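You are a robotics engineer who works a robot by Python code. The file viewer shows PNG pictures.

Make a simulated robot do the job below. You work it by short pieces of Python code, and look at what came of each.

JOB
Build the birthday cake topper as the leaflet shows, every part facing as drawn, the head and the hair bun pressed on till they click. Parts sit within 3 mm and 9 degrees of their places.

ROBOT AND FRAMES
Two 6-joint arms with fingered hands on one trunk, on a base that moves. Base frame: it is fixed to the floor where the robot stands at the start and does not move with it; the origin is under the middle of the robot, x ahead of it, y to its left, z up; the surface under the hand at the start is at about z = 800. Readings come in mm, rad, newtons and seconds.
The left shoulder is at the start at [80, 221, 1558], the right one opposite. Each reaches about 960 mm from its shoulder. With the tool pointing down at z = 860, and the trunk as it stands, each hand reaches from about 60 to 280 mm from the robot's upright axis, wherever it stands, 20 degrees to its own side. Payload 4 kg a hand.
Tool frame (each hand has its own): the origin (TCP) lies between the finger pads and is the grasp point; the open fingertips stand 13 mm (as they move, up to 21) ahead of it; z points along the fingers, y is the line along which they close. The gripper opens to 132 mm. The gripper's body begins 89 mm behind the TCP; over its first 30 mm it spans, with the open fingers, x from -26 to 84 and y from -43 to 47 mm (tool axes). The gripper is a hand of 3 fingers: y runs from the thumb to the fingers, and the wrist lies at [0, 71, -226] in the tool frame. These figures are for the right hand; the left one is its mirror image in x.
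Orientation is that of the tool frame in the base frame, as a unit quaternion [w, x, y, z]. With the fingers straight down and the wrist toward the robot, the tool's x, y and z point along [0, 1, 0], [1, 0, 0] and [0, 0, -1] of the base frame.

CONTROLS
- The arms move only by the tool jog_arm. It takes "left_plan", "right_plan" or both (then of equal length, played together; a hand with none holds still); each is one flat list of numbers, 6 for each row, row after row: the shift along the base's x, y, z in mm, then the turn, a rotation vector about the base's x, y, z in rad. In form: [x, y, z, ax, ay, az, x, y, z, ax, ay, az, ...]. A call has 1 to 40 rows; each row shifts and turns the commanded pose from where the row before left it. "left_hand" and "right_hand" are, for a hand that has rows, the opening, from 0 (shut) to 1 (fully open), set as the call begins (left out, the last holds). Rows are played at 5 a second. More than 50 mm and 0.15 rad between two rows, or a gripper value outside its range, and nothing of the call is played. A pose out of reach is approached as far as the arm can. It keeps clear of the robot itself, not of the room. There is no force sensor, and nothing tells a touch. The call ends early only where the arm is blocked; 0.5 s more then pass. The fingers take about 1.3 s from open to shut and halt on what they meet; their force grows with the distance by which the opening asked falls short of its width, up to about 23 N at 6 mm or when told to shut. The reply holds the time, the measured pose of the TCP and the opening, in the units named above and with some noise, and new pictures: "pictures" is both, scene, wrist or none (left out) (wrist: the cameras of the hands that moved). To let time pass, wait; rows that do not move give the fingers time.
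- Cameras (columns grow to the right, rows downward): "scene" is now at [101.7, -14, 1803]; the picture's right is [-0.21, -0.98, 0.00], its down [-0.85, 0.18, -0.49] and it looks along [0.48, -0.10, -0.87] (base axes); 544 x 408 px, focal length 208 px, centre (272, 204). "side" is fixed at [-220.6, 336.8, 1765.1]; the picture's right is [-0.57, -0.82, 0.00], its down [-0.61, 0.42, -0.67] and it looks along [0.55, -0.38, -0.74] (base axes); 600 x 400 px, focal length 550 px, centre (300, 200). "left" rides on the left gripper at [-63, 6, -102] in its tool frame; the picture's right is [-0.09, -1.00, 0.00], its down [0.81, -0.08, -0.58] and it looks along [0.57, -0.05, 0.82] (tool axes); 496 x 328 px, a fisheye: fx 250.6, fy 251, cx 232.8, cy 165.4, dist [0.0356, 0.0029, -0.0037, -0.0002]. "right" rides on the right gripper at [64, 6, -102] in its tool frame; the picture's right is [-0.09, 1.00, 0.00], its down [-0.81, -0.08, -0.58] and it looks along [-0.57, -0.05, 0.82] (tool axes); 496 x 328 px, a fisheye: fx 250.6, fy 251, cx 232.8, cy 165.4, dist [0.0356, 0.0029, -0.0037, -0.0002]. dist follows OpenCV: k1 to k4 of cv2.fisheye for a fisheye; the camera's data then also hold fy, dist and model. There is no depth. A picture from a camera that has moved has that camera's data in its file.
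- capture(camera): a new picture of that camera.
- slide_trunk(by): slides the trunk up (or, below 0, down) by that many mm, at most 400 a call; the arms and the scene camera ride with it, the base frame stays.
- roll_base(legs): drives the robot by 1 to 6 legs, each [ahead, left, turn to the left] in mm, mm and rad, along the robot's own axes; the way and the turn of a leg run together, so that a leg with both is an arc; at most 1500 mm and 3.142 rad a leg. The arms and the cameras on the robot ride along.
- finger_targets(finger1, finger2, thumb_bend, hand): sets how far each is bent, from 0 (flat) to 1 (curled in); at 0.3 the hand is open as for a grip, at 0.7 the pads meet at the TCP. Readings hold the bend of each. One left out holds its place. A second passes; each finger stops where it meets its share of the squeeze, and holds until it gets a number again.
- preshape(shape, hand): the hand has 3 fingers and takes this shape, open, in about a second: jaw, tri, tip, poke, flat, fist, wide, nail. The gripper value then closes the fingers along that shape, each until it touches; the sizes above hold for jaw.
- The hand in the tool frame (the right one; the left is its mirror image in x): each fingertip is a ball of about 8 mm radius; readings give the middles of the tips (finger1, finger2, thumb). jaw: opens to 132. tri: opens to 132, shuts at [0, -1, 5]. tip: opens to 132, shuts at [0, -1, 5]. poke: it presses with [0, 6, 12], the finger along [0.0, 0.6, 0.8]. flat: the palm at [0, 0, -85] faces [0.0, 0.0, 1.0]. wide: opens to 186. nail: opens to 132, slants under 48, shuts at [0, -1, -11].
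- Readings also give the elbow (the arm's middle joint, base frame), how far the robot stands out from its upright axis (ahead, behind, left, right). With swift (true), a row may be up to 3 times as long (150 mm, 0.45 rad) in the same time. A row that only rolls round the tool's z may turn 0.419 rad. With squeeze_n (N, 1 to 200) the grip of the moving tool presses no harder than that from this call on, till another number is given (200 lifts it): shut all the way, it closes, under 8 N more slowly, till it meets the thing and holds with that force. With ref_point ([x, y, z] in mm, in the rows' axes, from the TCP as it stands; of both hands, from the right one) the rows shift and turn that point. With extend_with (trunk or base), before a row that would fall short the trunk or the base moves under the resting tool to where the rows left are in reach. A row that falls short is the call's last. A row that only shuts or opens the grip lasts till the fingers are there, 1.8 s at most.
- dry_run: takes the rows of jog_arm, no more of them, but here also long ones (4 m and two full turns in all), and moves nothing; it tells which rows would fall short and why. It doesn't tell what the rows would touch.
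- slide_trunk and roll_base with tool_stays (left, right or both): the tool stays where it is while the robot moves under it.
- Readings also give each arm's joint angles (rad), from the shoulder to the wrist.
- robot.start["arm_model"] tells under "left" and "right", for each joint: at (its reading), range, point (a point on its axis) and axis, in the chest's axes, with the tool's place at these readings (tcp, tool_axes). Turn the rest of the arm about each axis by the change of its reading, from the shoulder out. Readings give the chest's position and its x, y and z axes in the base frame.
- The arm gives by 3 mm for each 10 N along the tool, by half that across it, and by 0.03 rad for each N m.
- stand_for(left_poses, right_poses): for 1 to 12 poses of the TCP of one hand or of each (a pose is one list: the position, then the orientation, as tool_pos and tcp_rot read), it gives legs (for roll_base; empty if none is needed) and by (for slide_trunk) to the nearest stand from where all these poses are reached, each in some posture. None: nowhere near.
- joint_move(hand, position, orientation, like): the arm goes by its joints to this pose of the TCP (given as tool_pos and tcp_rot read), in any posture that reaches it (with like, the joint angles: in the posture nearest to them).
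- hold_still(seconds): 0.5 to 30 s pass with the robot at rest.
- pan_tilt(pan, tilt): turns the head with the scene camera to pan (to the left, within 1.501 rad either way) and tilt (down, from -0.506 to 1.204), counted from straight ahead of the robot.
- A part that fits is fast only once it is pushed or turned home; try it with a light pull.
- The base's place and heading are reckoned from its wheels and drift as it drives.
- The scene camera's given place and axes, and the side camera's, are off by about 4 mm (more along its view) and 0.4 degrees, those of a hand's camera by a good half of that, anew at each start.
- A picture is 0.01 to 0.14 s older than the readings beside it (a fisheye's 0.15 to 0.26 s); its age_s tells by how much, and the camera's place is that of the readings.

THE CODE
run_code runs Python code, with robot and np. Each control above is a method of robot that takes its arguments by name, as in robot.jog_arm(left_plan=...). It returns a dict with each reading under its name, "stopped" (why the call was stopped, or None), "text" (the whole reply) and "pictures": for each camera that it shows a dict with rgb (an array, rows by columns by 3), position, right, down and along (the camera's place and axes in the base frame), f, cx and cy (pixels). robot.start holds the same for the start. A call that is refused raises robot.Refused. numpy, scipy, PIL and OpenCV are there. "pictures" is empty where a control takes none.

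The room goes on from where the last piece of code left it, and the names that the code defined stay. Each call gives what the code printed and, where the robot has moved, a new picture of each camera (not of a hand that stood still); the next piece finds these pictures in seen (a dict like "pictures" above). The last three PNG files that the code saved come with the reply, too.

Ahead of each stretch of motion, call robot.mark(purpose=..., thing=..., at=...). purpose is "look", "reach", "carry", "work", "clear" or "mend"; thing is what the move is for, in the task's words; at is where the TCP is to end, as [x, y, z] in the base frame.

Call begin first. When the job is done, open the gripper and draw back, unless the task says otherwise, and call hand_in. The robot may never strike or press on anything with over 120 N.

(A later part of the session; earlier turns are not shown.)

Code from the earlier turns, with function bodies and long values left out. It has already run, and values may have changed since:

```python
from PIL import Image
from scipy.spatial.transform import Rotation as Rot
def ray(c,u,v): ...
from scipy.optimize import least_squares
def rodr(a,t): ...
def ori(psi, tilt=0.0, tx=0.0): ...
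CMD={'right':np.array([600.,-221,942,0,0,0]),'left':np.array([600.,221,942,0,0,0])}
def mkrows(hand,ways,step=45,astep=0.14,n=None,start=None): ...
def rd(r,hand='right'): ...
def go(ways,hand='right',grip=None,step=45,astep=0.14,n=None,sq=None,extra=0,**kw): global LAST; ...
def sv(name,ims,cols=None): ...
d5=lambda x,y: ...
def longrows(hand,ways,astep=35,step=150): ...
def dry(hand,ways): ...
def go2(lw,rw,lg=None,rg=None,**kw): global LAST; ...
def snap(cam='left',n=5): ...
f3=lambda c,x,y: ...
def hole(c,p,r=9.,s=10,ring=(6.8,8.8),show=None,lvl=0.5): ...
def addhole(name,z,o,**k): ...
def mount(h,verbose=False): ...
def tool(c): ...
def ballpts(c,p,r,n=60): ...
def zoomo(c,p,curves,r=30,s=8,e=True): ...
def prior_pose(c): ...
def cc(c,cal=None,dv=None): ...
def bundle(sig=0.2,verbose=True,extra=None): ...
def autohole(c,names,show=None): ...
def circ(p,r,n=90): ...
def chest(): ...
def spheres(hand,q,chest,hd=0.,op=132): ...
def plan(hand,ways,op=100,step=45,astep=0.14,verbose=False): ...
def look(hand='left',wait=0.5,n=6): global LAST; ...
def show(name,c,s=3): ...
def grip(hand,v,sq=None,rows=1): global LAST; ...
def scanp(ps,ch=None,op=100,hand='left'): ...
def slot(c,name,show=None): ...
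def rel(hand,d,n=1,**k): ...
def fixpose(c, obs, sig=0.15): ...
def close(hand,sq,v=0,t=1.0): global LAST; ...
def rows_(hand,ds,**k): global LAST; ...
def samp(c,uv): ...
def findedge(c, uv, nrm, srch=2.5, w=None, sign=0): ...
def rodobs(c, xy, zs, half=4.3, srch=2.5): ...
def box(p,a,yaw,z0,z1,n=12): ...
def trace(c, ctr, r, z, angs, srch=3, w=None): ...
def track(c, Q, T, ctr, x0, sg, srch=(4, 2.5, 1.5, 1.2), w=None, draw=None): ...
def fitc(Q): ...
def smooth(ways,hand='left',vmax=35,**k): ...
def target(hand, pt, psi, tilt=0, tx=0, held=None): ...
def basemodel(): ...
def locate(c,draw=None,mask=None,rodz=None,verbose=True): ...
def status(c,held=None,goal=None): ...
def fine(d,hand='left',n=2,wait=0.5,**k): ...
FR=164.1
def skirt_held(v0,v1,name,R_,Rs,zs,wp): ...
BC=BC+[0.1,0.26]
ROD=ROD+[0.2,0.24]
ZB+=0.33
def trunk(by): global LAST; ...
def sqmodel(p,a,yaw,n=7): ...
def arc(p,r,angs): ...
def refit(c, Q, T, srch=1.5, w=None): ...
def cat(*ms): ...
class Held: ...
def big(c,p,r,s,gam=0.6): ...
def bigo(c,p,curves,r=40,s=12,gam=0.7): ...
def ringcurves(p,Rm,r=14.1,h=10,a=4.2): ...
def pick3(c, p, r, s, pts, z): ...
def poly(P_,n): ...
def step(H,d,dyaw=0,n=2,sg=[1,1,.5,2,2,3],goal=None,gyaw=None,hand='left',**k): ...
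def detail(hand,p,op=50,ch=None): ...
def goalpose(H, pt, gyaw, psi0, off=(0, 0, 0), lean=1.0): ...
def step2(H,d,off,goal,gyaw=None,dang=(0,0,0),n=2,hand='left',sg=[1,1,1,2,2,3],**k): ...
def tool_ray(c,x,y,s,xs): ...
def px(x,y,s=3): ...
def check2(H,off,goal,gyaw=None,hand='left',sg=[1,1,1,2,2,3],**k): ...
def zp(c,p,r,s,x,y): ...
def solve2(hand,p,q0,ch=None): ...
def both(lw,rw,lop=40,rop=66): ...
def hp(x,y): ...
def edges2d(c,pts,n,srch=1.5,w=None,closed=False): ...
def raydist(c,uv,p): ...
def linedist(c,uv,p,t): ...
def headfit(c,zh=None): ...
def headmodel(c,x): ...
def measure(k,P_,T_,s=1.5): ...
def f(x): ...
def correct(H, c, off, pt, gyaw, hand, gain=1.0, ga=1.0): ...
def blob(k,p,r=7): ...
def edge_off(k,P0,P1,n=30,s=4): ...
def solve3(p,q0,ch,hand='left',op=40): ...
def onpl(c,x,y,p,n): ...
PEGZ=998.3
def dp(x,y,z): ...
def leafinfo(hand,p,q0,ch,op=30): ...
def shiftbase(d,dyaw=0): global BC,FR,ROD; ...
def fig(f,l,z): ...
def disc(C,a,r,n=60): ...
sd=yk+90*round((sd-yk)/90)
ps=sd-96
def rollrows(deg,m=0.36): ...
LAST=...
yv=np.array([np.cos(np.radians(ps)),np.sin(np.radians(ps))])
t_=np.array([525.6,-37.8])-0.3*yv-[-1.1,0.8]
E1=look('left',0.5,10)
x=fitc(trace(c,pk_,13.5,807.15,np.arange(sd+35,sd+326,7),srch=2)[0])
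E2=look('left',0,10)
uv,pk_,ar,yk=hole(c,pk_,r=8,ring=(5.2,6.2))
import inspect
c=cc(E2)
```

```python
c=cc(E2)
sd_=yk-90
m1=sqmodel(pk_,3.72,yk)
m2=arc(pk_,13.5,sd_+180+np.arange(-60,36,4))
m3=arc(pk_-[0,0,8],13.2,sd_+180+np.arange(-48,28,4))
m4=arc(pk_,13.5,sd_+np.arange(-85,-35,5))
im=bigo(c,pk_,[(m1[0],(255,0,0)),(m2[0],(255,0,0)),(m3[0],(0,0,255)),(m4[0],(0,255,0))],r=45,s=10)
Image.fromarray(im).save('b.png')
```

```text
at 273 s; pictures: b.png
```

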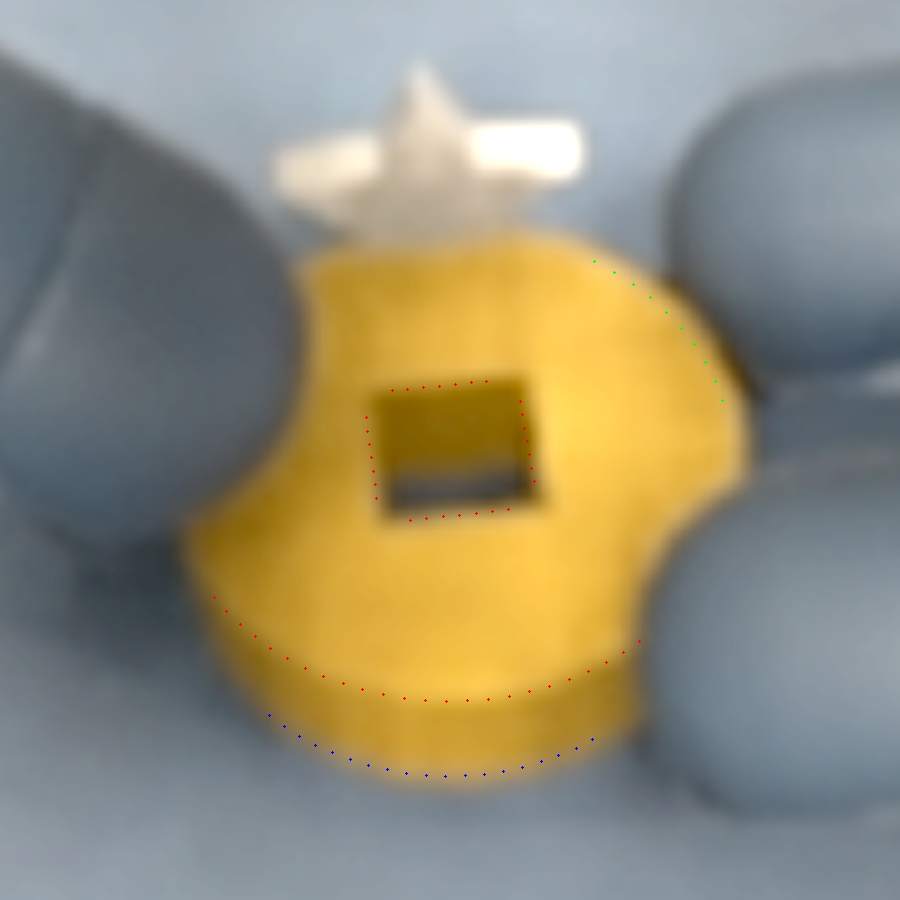

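```python
c=cc(E2);sdv=np.array([np.cos(np.radians(sd_)),np.sin(np.radians(sd_)),0])
def onpl(c,uv,p0,n):
    d=ray(c,*uv);return c['position']+d*((p0-c['position'])@n)/(d@n)
def seg(pts,dist,n):
    return poly(np.array([onpl(c,zp(c,pk_,45,10,*p),pk_+dist*sdv,sdv) for p in pts]),n)
s1=seg([(480,121),(565,119)],14,5);s2=seg([(290,146),(365,135)],14,5);s3=seg([(585,135),(587,165)],13,2);s4=seg([(400,90),(385,125)],13,2);s5=seg([(440,80),(462,110)],13,2)
print(s1[0][:,2],s4[0][:,2])
Qc,Tc=cat(m1,m2,m3,m4,s1,s2,s3,s4,s5)
HC=Held(E2,Qc,Tc,pk_,sd_,r=48);HC.see(E2,None);HC.world(cc(E2),pk_,sd_)
robot.mark(purpose='carry',thing='crown',at=[616,-392.7,986])
rows_('left',[(0,0,d) for d in (0.7,0.8,1,1,1.2,1.5,1.8,2,2,2)])
E3=look('left',0.6,8);HC.see(E3,None);HC.world(cc(E3),pk_,sd_)
sv('a.png',[HC.im,big(cc(E3),cc(E3)['tcp']+[0,0,5],60,6.3)[::-1,::-1]])
```

```text
[814.34 814.23 814.12 814.01 813.91] [818.21 815.83]
track [-0.7   0.53  1.32 -0.87  3.73 -0.47] sd [0.1  0.15 0.3  0.52 0.69 1.15] n 92 / 97 mad px 0.131
track [-0.69  0.46  1.18 -0.87  3.82 -4.48] sd [0.1  0.15 0.29 0.52 0.7  1.05] n 93 / 97 mad px 0.113
in hand [ 0.45  0.57 -4.75]
WORLD [525.99 -39.42 807.01] minus goal [ 0.01 -0.07 -0.14] yaw err -4.01 axis lean deg [ 0.09 -0.01]
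t 275.2 stop None pos [525.7, -38.4, 815.1] dpos [-0.85 -0.56  1.1 ] drot [ 0.    0.   -0.35] open 16.8 chest [136.0, -126.4, 1585.2] q [-0.53 -0.16  1.33 -0.76 -0.96 -1.67]
look [525.32 -37.7  815.06] d [-1.23  0.14  1.06] drot [-0.03  0.03 -0.33] open 16.8 tips [[-12.0, 17.4, -10.8], [12.4, 17.2, -10.8], [-0.2, -14.5, -13.3]] chest z 1585.2
track [-0.64  0.91  1.45 -1.75  5.92 -3.84] sd [0.1  0.14 0.28 0.72 0.84 1.16] n 89 / 97 mad px 0.151
in hand [ 0.08  0.31 -5.03]
WORLD [525.09 -37.91 820.08] minus goal [-0.89  1.44 12.93] yaw err -3.39 axis lean deg [2.28 0.73]
at 276 s; pictures: scene, left, side, a.png
```

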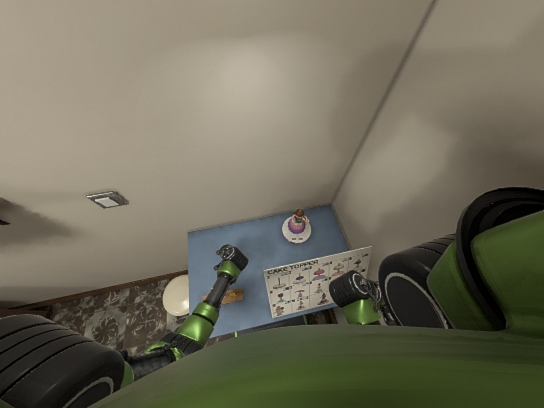

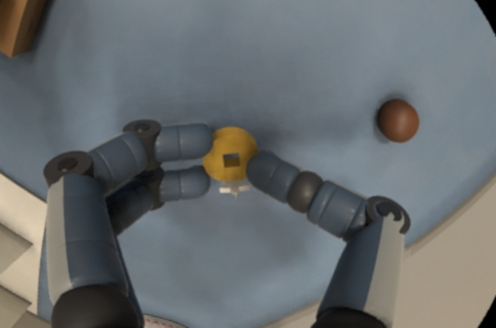

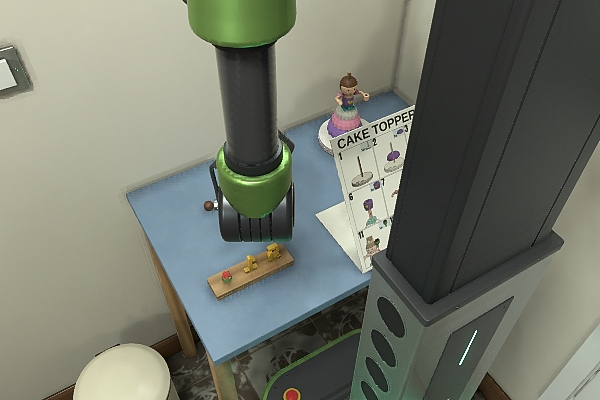

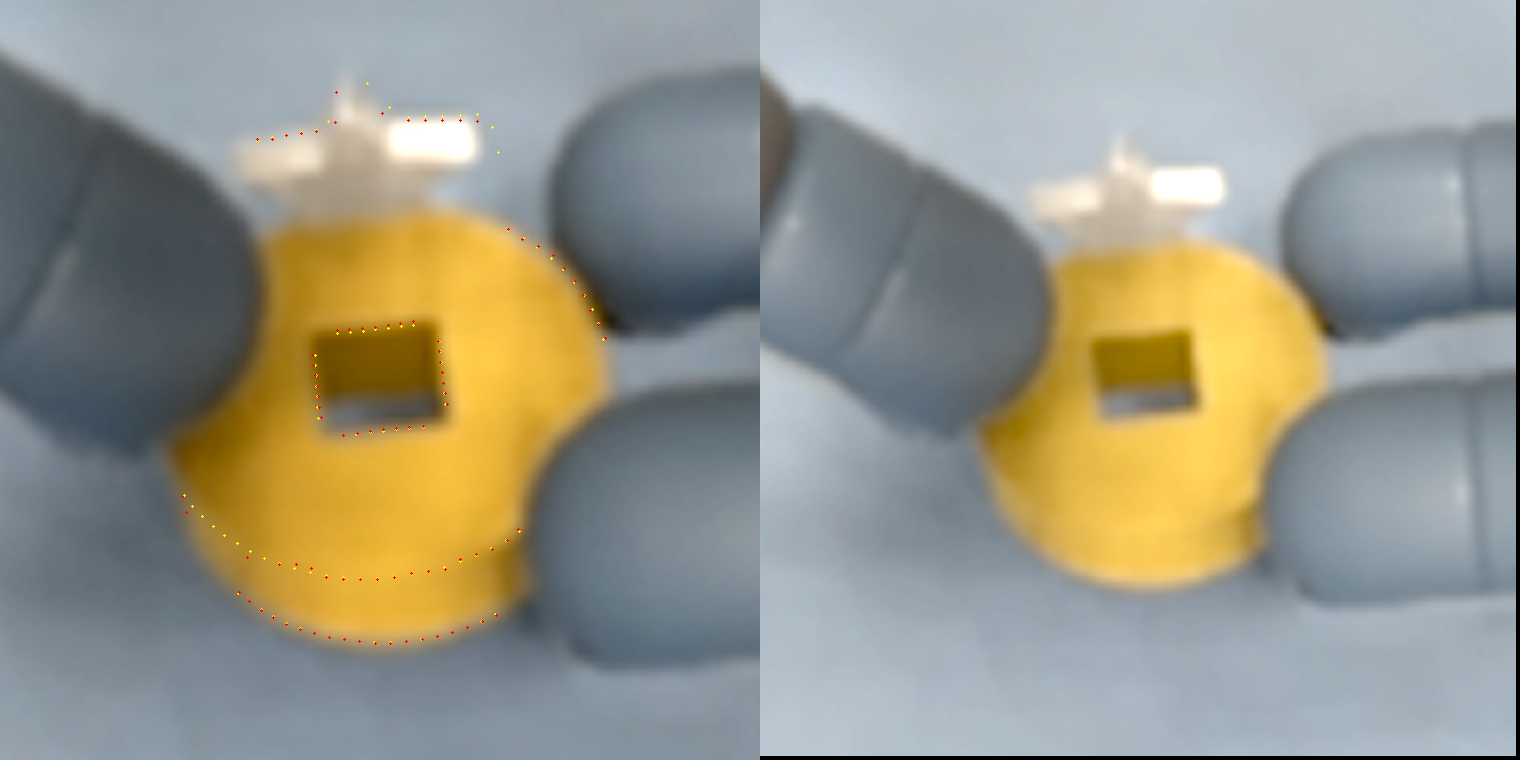

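```python
c=cc(E2)
Qs,Ts=refit(c,*m1,srch=1.5)
def sqfit(Q,p,yaw):
    def f(x):
        R=rodr([0,0,1],np.radians(x[2]))[:2,:2];d=(Q[:,:2]-x[:2])@R;ax=np.abs(d).argmax(1);return np.abs(d).max(1)-x[3+ax]
    r=least_squares(f,[*p[:2],yaw,3.7,3.7],loss='cauchy',f_scale=0.15);return r.x,np.median(np.abs(r.fun))
print('E2 square',sqfit(Qs,pk_,yk))
Qr,Tr=refit(c,*cat(m2,m4),srch=2);print('rim',fitc(Qr))
Qc,Tc=refit(c,*cat(m1,m2,m3,m4,s1,s2,s3,s4,s5),srch=2.0)
print(len(Qc))
HC=Held(E2,Qc,Tc,pk_,sd_,r=48);HC.see(E2,None);i0=HC.im;HC.world(cc(E2),pk_,sd_)
HC.see(E3,None);HC.world(cc(E3),pk_,sd_)
sv('a.png',[i0,HC.im])
print('star arms dir',np.degrees(np.arctan2(*(s1[0][-1]-s2[0][0])[1::-1])))
print(goalpose(HC,[*ROD,1001],FR,62,off=(0,0,-8)))
```

```text
E2 square (array([525.78, -39.66,  38.72,   3.82,   3.75]), np.float64(0.04064328556329877))
rim (array([526.15, -39.75,  13.89]), np.float64(0.08060544002705061))
97
track [ 0.   -0.   -0.   -0.   -0.   -0.01] sd [0.08 0.12 0.23 0.42 0.53 0.51] n 97 / 97 mad px 0.001
track [ 0.   -0.   -0.   -0.   -0.   -0.01] sd [0.08 0.12 0.22 0.41 0.52 0.51] n 97 / 97 mad px 0.0
in hand [ 0.39  0.54 -4.89]
WORLD [525.98 -39.35 807.15] minus goal [-0.  0.  0.] yaw err 0.0 axis lean deg [ 0. -0.]
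track [ 0.07  0.44  0.25 -0.77  2.03  0.26] sd [0.1  0.14 0.26 0.58 0.69 0.74] n 92 / 97 mad px 0.094
in hand [ 0.03  0.28 -5.14]
WORLD [525.09 -37.85 820.2 ] minus goal [-0.89  1.5  13.05] yaw err 0.25 axis lean deg [2.1 0.7]
star arms dir -139.45676029436694
[ 615.77 -393.14 1003.87   61.2    -0.38    2.14]
at 276 s; pictures: a.png
```

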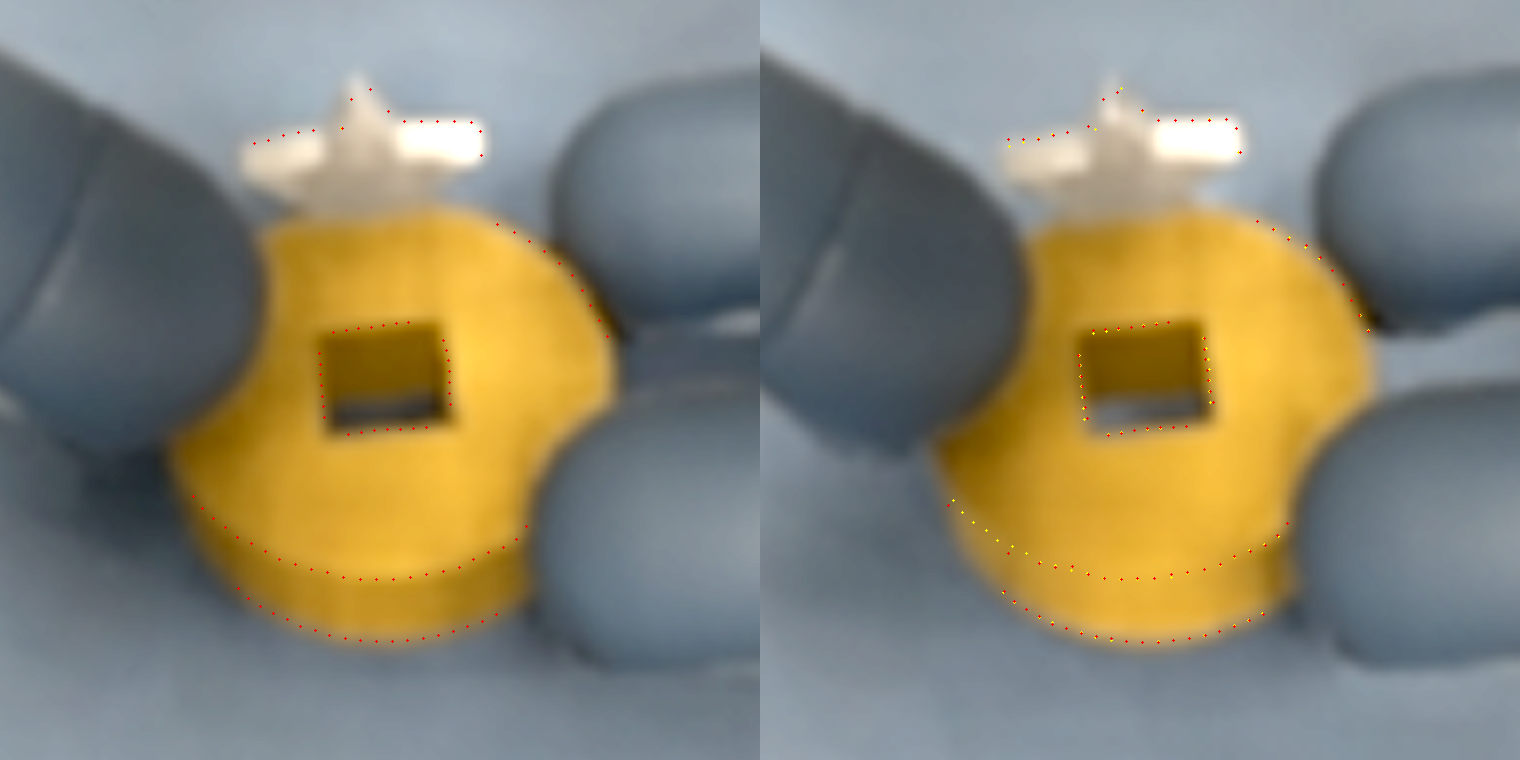

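```python
pk2=np.array([525.85,-39.62,807.15]);sd2=39.2-90
HC=Held(E2,Qc,Tc,pk2,sd2,r=48);HC.see(E3,None);HC.world(cc(E3),pk2,sd2)
gp=goalpose(HC,[*ROD,1001],FR,62,off=(0,0,-8));print(gp)
dpsi=gp[3]-CMD['left'][3]
n=20;w=np.sin(np.linspace(0,np.pi,n+2)[1:-1])**0.5;w/=w.sum()
rws=np.zeros((n,6));rws[:,5]=np.radians(dpsi)*w;print(rws[:,5].max())
t=robot.dry_run(left_plan=rws.ravel().tolist())['text'];print(t[:300])
if t.startswith('every'):
    LAST=robot.jog_arm(left_plan=rws.ravel().tolist());CMD['left'][3]+=dpsi;rd(LAST,'left')
    E4=look('left',0.6,8);HC.see(E4,None);HC.world(cc(E4),pk2,FR)
    sv('a.png',[HC.im,big(cc(E4),cc(E4)['tcp']+[0,0,5],60,6.3)[::-1,::-1]])
```

```text
track [-0.   -0.   -0.   -0.   -0.   -0.01] sd [0.08 0.12 0.23 0.42 0.53 0.51] n 97 / 97 mad px 0.001
track [ 0.07  0.44  0.26 -0.77  2.02  0.27] sd [0.09 0.14 0.26 0.58 0.69 0.75] n 92 / 97 mad px 0.093
in hand [ 0.21  0.52 -5.15]
WORLD [524.97 -38.12 820.2 ] minus goal [-0.88  1.5  13.05] yaw err 0.26 axis lean deg [2.08 0.69]
[ 615.83 -393.44 1003.87   62.53   -0.38    2.12]
0.23552893787585027
every row is in reach
left fingertips at the last pose, as now bent (base frame): [[543.0, -29.0, 827.0], [522.0, -18.0, 827.0], [518.0, -52.0, 829.0]]
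t 280.2 stop None pos [526.4, -38.9, 815.5] dpos [-0.15 -1.06  1.5 ] drot [ 0.03  0.11 -0.55] open 16.6 chest [136.1, -126.2, 1585.2] q [-0.13 -0.01  1.18  0.67 -1.44  1.1 ]
look [526.26 -39.23 815.24] d [-0.29 -1.39  1.24] drot [-0.08  0.01 -0.44] open 16.6 tips [[-12.0, 17.4, -10.8], [12.4, 17.2, -10.8], [-0.2, -14.5, -13.3]] chest z 1585.2
track [-0.46 -0.05 -0.59  0.73 -1.35  0.36] sd [0.11 0.15 0.29 0.53 0.76 0.75] n 95 / 97 mad px 0.125
in hand [ 0.39  1.21 -4.3 ]
WORLD [526.48 -37.98 819.54] minus goal [ 0.63  1.64 12.39] yaw err -0.36 axis lean deg [0.62 1.51]
at 281 s; pictures: scene, left, side, a.png
```

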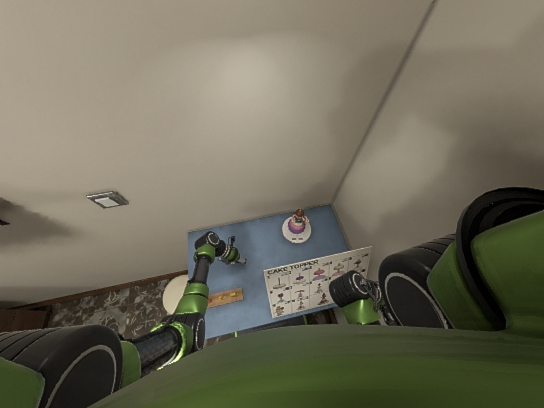

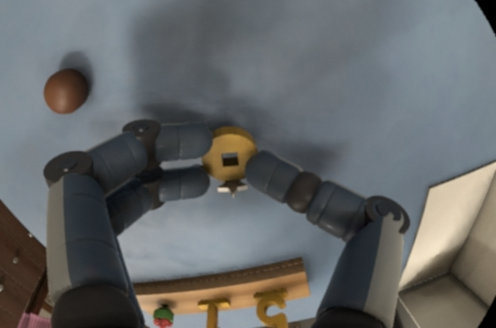

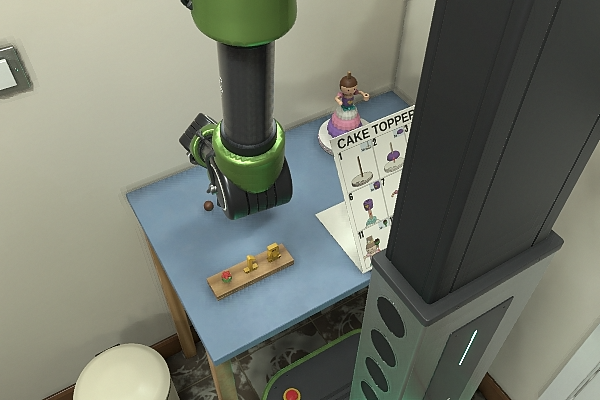

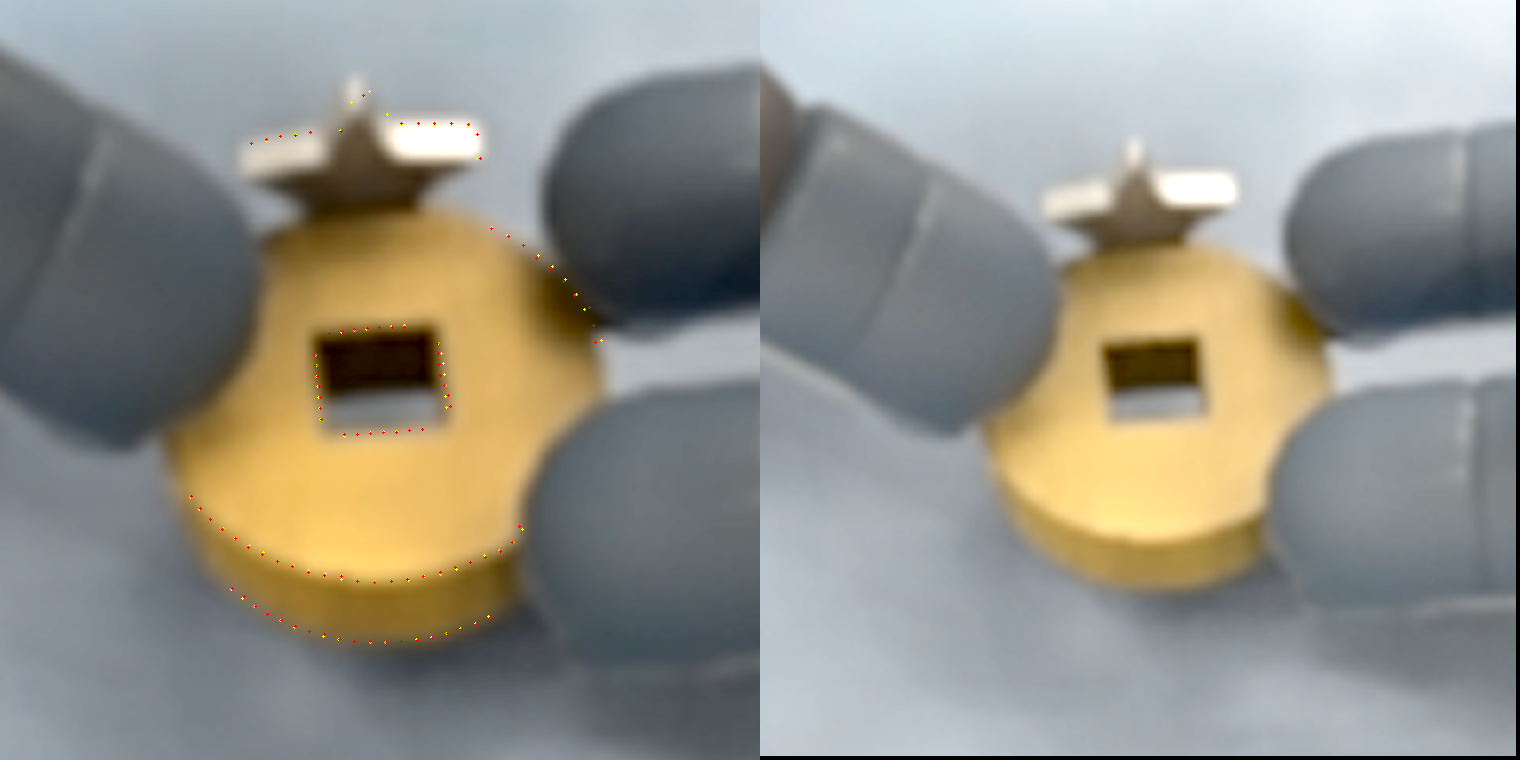

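```python
ways=[[532,-60,860,62.5,0,0],[575,-220,985,62.5,0,0],[606,-340,1022,62.5,0,0],[617,-393,1020,62.5,0,0]]
plan('left',ways,op=30,step=22,verbose=True)
plan('left',ways+[[617,-393,984,62.5,0,0]],op=50,step=25)
detail('left',[617,-393,984,62.5,0,0],50);detail('left',[617,-393,1020,62.5,0,0],30)
```

```text
[527. -38. 814.  63.   0.   0.] [-0.12  0.01  1.15  0.67 -1.43  1.09] 0.1 [126. 503. 171.]
[529. -46. 834.  63.   0.   0.] [-0.15 -0.01  1.24  0.67 -1.47  1.15] 0.0 [123. 495. 160.]
[531. -55. 853.  63.   0.   0.] [-0.17 -0.02  1.31  0.68 -1.51  1.21] 0.0 [120. 486. 149.]
[534. -66. 869.  62.   0.   0.] [-0.2  -0.03  1.36  0.68 -1.53  1.26] 0.0 [117. 475. 138.]
[537. -79. 884.  62.   0.   0.] [-0.23 -0.02  1.4   0.69 -1.54  1.31] 0.0 [113. 462. 129.]
[541. -94. 899.  62.   0.   0.] [-0.27 -0.01  1.44  0.69 -1.56  1.37] 0.0 [108. 448. 121.]
[ 545. -109.  914.   62.    0.    0.] [-0.3   0.    1.46  0.69 -1.57  1.42] 0.0 [103. 433. 116.]
[ 549. -125.  927.   62.    0.    0.] [-0.34  0.03  1.48  0.7  -1.57  1.47] 0.0 [ 98. 417. 114.]
[ 554. -143.  940.   62.    0.    0.] [-0.37  0.05  1.49  0.7  -1.58  1.52] 0.0 [ 92. 400. 115.]
[ 559. -160.  952.   62.    0.    0.] [-0.41  0.08  1.49  0.7  -1.58  1.57] 0.0 [ 86. 383. 119.]
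[ 564. -179.  964.   62.    0.    0.] [-0.44  0.11  1.48  0.7  -1.58  1.61] 0.0 [ 80. 365. 126.]
[ 569. -197.  974.   62.    0.    0.] [-0.47  0.15  1.47  0.7  -1.57  1.65] 0.0 [ 74. 347. 134.]
[ 574. -215.  983.   62.    0.    0.] [-0.5   0.18  1.45  0.7  -1.56  1.68] 0.0 [ 68. 329. 141.]
[ 578. -233.  991.   62.    0.    0.] [-0.53  0.22  1.42  0.69 -1.56  1.71] 0.0 [ 62. 311. 138.]
[ 583. -252.  999.   62.    0.    0.] [-0.55  0.26  1.39  0.69 -1.55  1.73] 0.0 [ 56. 293. 136.]
[ 589. -271. 1007.   62.    0.    0.] [-0.58  0.31  1.35  0.69 -1.53  1.75] 0.0 [ 49. 274. 134.]
[ 594. -291. 1014.   62.    0.    0.] [-0.6   0.36  1.3   0.69 -1.51  1.77] 0.0 [ 43. 254. 134.]
[ 599. -311. 1019.   62.    0.    0.] [-0.63  0.41  1.23  0.68 -1.49  1.78] 0.0 [ 36. 235. 134.]
[ 604. -331. 1022.   62.    0.    0.] [-0.65  0.46  1.16  0.68 -1.46  1.79] 0.0 [ 30. 215. 137.]
[ 609. -352. 1022.   62.    0.    0.] [-0.67  0.52  1.07  0.68 -1.42  1.78] 0.0 [ 24. 195. 142.]
[ 613. -372. 1022.   62.    0.    0.] [-0.69  0.58  0.96  0.68 -1.37  1.77] 0.0 [ 19. 175. 150.]
[ 617. -393. 1020.   62.    0.    0.] [-0.71  0.65  0.83  0.69 -1.31  1.75] 0.0 [ 14. 154. 163.]
21 rows; clear [ 14. 154. 114.] err 0.1 q [-0.71  0.65  0.83  0.69 -1.31  1.75] | every row is in reach
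20 rows; clear [ 14. 154. 114.] err 0.1 q [-0.71  0.7   0.63  0.72 -1.2   1.65] | every row is in reach
[617, -393, 984, 62.5, 0, 0] e 0 m 0.28 3 arm 18.0 body,cam,tips,knuckles [ 56.  14.  75. 102.  71.  50. 112.] [-0.71  0.71  0.63  0.72 -1.2   1.65]
[617, -393, 1020, 62.5, 0, 0] e 0 m 0.48 3 arm 18.0 body,cam,tips,knuckles [ 56.  14.  79.  98.  71.  49. 112.] [-0.71  0.65  0.83  0.69 -1.31  1.75]
at 281 s; pictures: scene, side
```

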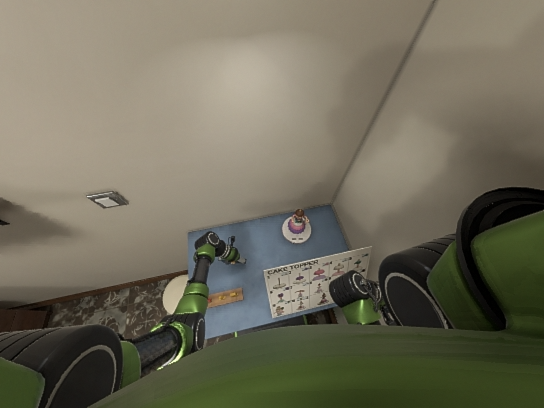

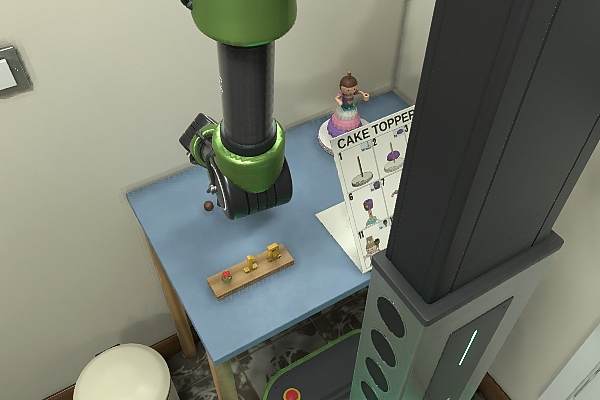

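```python
def smooth(hand,ways,n,ease=(0.2,0.35),**kw):
    # same path as go(), with a soft start and stop
    global LAST
    _,X=mkrows(hand,ways,n=400)
    s=np.r_[0,np.cumsum(np.maximum(np.linalg.norm(np.diff(X[:,:3],axis=0),axis=1)/45,np.radians(np.linalg.norm(np.diff(X[:,3:],axis=0),axis=1))/0.14))]
    t=(np.arange(n)+.5)/n;v=np.sin(np.pi/2*np.minimum(1,t/ease[0]))*np.sin(np.pi/2*np.minimum(1,(1-t)/ease[1]))+0.03
    u=np.r_[0,np.cumsum(v)]/v.sum()*s[-1];Y=np.stack([np.interp(u,s,X[:,k]) for k in range(6)],1)
    rows=np.array([np.r_[b[:3]-a[:3],Rot.from_matrix(ori(*b[3:])@ori(*a[3:]).T).as_rotvec()] for a,b in zip(Y[:-1],Y[1:])])
    print('max row',np.linalg.norm(rows[:,:3],axis=1).max().round(1),np.linalg.norm(rows[:,3:],axis=1).max().round(3))
    LAST=robot.jog_arm(**{hand+'_plan':rows.ravel().tolist()},**kw);CMD[hand]=Y[-1].copy();rd(LAST,hand)
    if LAST['stopped']: print(LAST['text'][:500])
ways=[[532,-60,860,62.8,0,0],[575,-220,985,62.8,0,0.5],[606,-340,1021,62.8,0,0.5],[616.5,-392.5,1018,62.8,0,0.5]]
smooth('left',ways,30)
E5=look('left',0.6,8);dr=[];c=locate(E5,dr);HC.see(E5,None);HC.world(c,[*ROD,999.1+8],FR)
sv('a.png',[dr[0],HC.im]);show('b.png',E5,3)
```

```text
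max row 18.4 0.001
t 288.0 stop None pos [614.6, -393.1, 1018.9] dpos [-1.9 -0.6  0.9] drot [ 0.16  0.07 -0.23] open 16.5 chest [138.1, -128.2, 1584.1] q [-0.72  0.62  0.89  0.69 -1.33  1.78]
look [ 614.88 -393.33 1019.42] d [-1.62 -0.83  1.42] drot [ 0.16  0.03 -0.2 ] open 16.5 tips [[-12.0, 17.4, -10.8], [12.4, 17.2, -10.8], [-0.2, -14.5, -13.3]] chest z 1584.1
locate [ 0.41  0.19  0.37 -0.   -0.01 -0.  ] sd [0.36 0.36 0.32] n 87 mad 0.1 tcp [ 615.32 -393.14 1019.79]
track [-0.5   0.13 -0.53  1.75 -0.21  0.79] sd [0.11 0.15 0.29 0.5  0.69 0.7 ] n 94 / 97 mad px 0.145
in hand [ 0.21  1.16 -4.36]
WORLD [ 615.68 -391.99 1024.14] minus goal [-0.32  0.74 17.04] yaw err 0.6 axis lean deg [-0.68  1.92]
at 289 s; pictures: scene, left, side, a.png, b.png
```

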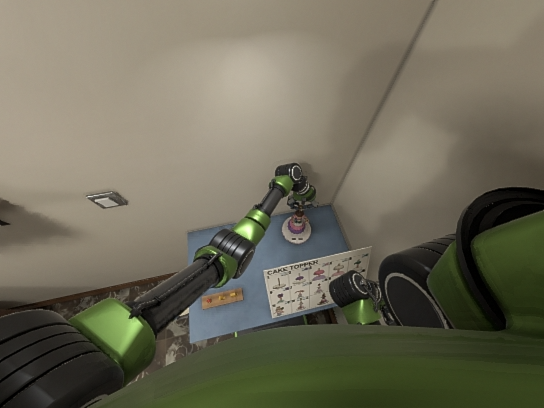

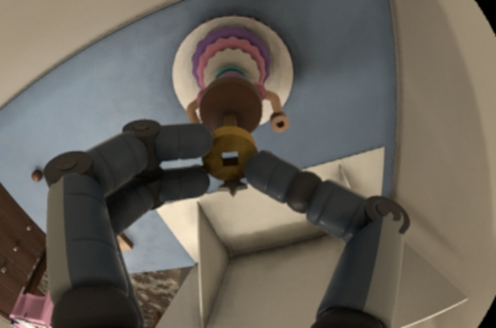

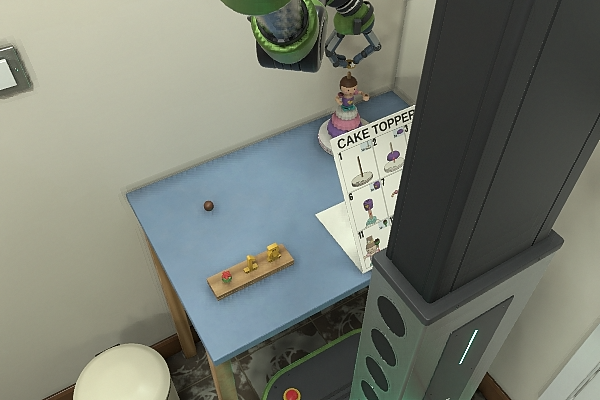

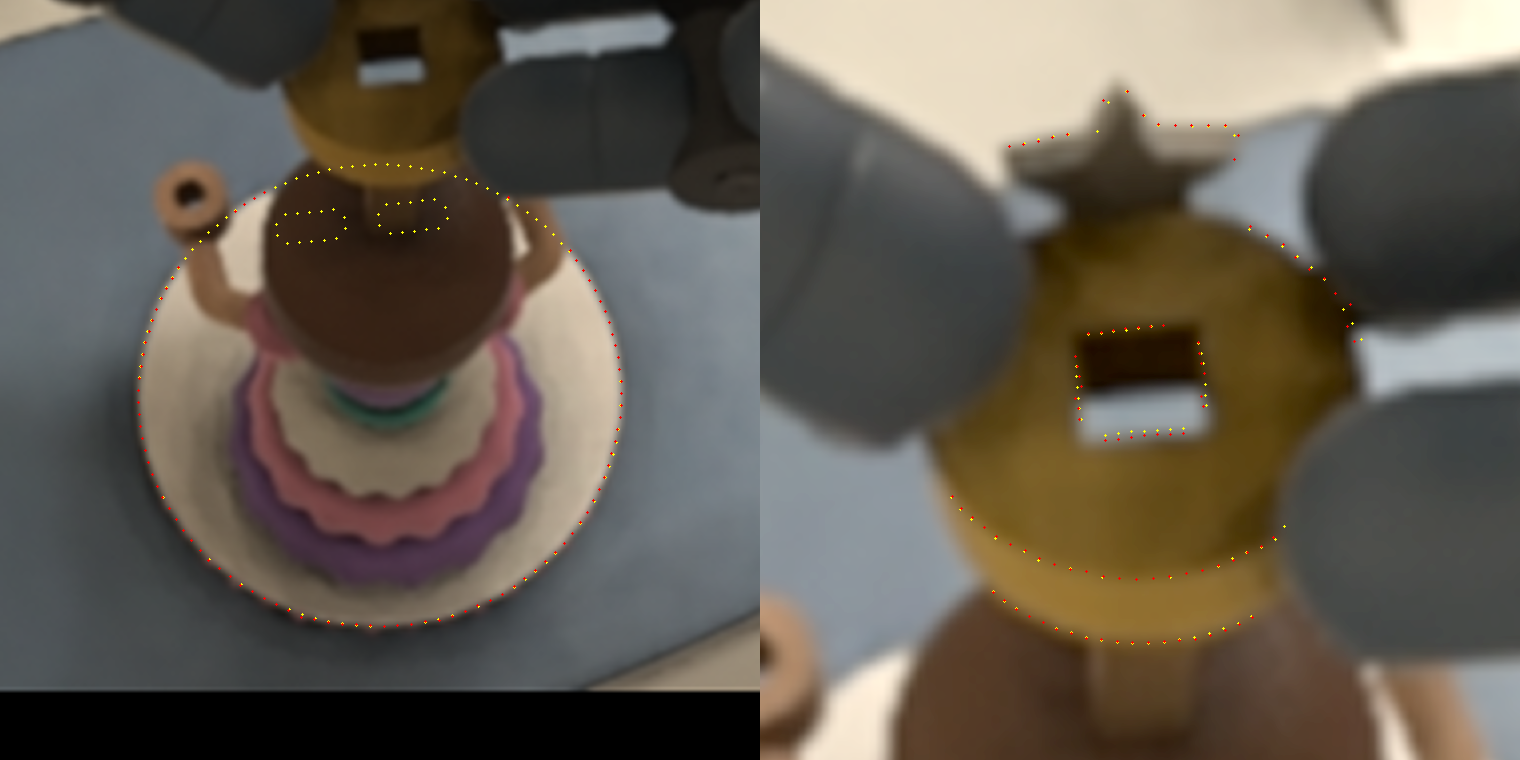

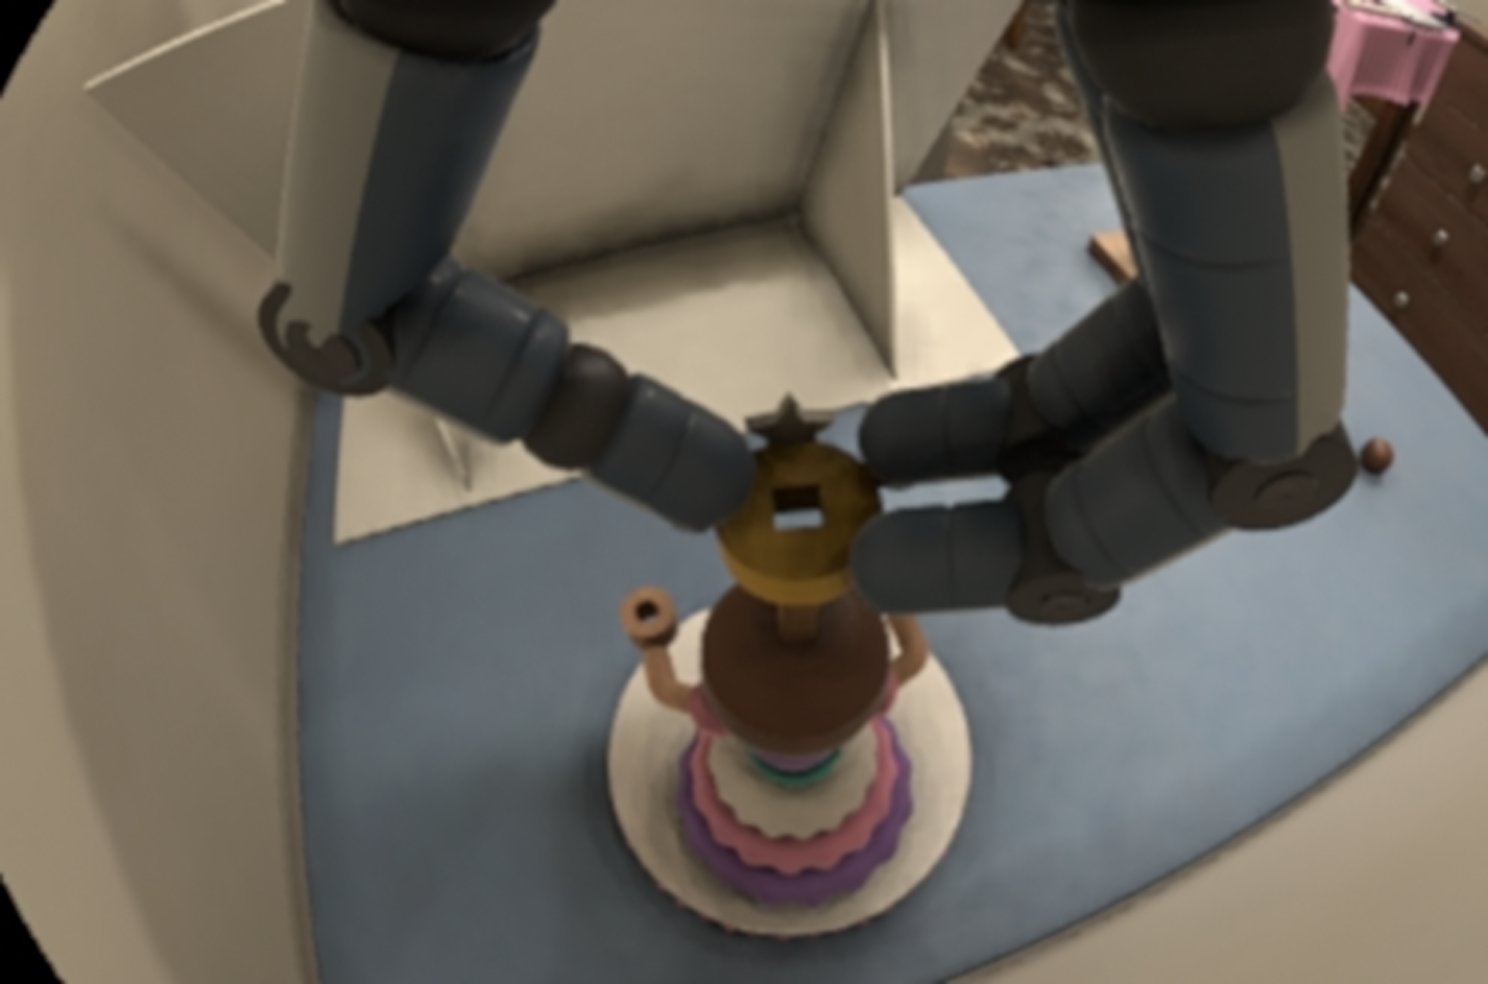

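```python
def pegm(ctr,yaw,a=3.25,z0=982.5,z1=999.1):
    R=rodr([0,0,1],np.radians(yaw));P=[]
    for sx,sy in((1,1),(1,-1),(-1,-1),(-1,1)):
        for z in np.linspace(z0,z1,9): P.append(np.r_[ctr[:2],z]+R@[sx*a,sy*a,0])
    return np.vstack([P,sqmodel(np.r_[ctr[:2],z0],a,yaw)[0],sqmodel(np.r_[ctr[:2],z1],a,yaw)[0]])
c=cc(E5)
hp=ballpts(c,np.r_[ROD,961.5],22) if 'ballpts' in globals() else None
im=bigo(c,np.r_[ROD,985],[(pegm(ROD,FR),(0,255,0)),(hp,(255,255,0))],r=48,s=10,gam=0.6)
Image.fromarray(im).save('a.png')
im=big(c,np.r_[ROD,990],20,20,0.8)[::-1,::-1]
Image.fromarray(im).save('b.png')
```

```text
at 289 s; pictures: a.png, b.png
```

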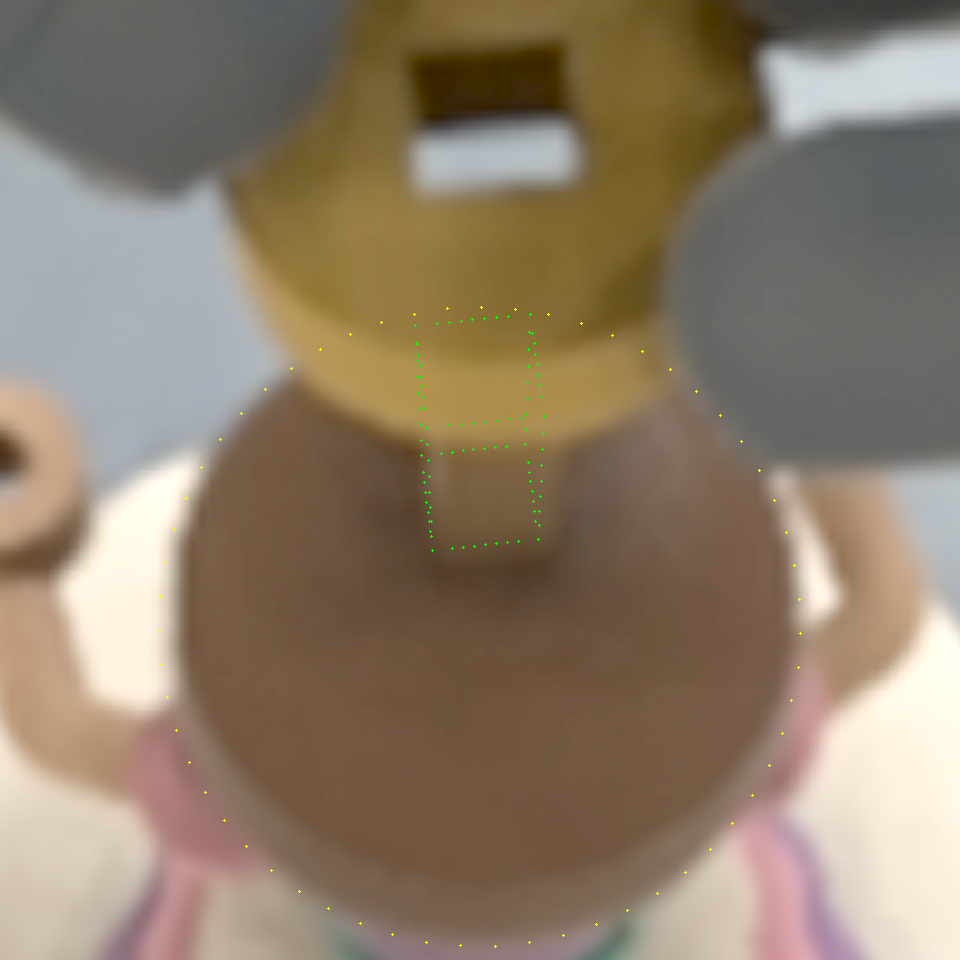

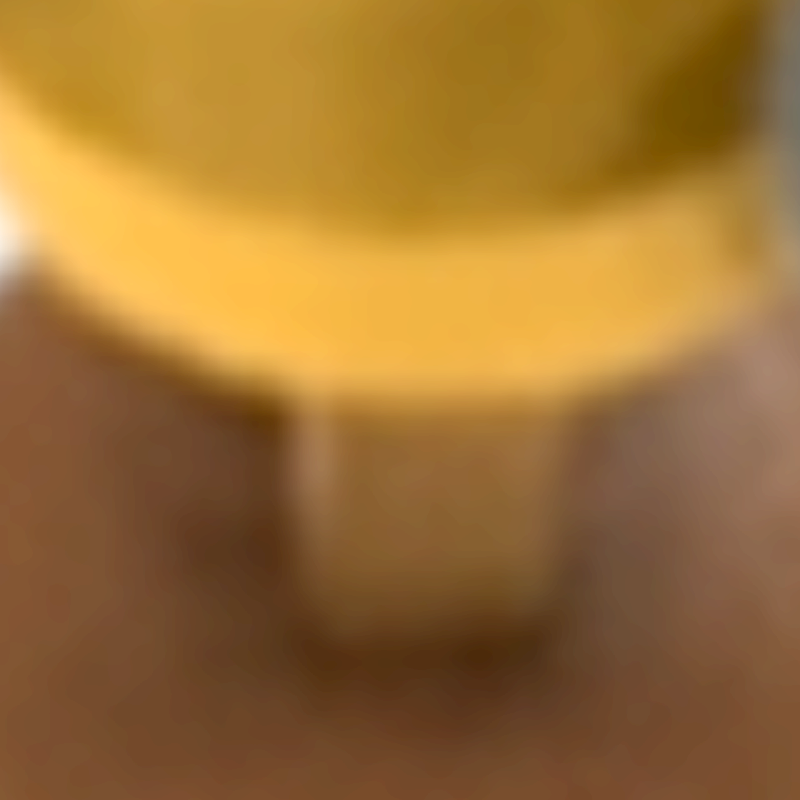

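```python
PEG=np.r_[ROD+[0.25,0.45],999.1]
c=cc(E5);p=correct(HC,c,(0,0,-8),PEG+[0,0,3],FR,'left',ga=0.7);print(p,p-CMD['left'])
smooth('left',[p],7,ease=(0.3,0.5))
E6=look('left',0.6,8);dr=[];c=locate(E6,dr);HC.see(E6,None);HC.world(c,PEG+[0,0,8],FR)
print('bottom-peg',c['tcp']+c['Rt']@(HC.p+HC.R@[0,0,-8])-PEG)
im=bigo(c,np.r_[ROD,992],[(pegm(PEG,FR),(0,255,0)),(ballpts(c,np.r_[PEG[:2],961.5],21.6),(255,255,0))],r=48,s=7.9,gam=0.6)
sv('a.png',[im,HC.im])
```

```text
[ 616.99 -392.61 1003.94   62.4    -1.03   -0.48] [  0.49  -0.11 -14.06  -0.4   -1.03  -0.98]
max row 2.8 0.005
t 290.4 stop None pos [615.8, -393.0, 1007.0] dpos [-1.19 -0.39  3.06] drot [ 0.18 -0.13 -0.53] open 16.5 chest [138.2, -128.3, 1584.1] q [-0.72  0.66  0.8   0.68 -1.3   1.74]
look [ 616.08 -393.14 1006.41] d [-0.91 -0.53  2.47] drot [ 0.28 -0.12 -0.35] open 16.5 tips [[-12.0, 17.4, -10.8], [12.4, 17.2, -10.8], [-0.2, -14.5, -13.3]] chest z 1584.1
locate [-0.33  0.04 -0.38 -0.01  0.01  0.  ] sd [0.34 0.35 0.3 ] n 79 mad 0.079 tcp [ 615.75 -393.12 1006.02]
track [-0.52  0.19 -0.47  1.92 -0.16  0.77] sd [0.12 0.15 0.29 0.52 0.72 0.74] n 91 / 97 mad px 0.165
in hand [ 0.15  1.15 -4.41]
WORLD [ 616.2  -392.13 1010.45] minus goal [-0.05  0.15  3.35] yaw err 0.0 axis lean deg [-0.48  0.57]
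bottom-peg [0.02 0.07 3.36]
at 291 s; pictures: scene, left, side, a.png
```

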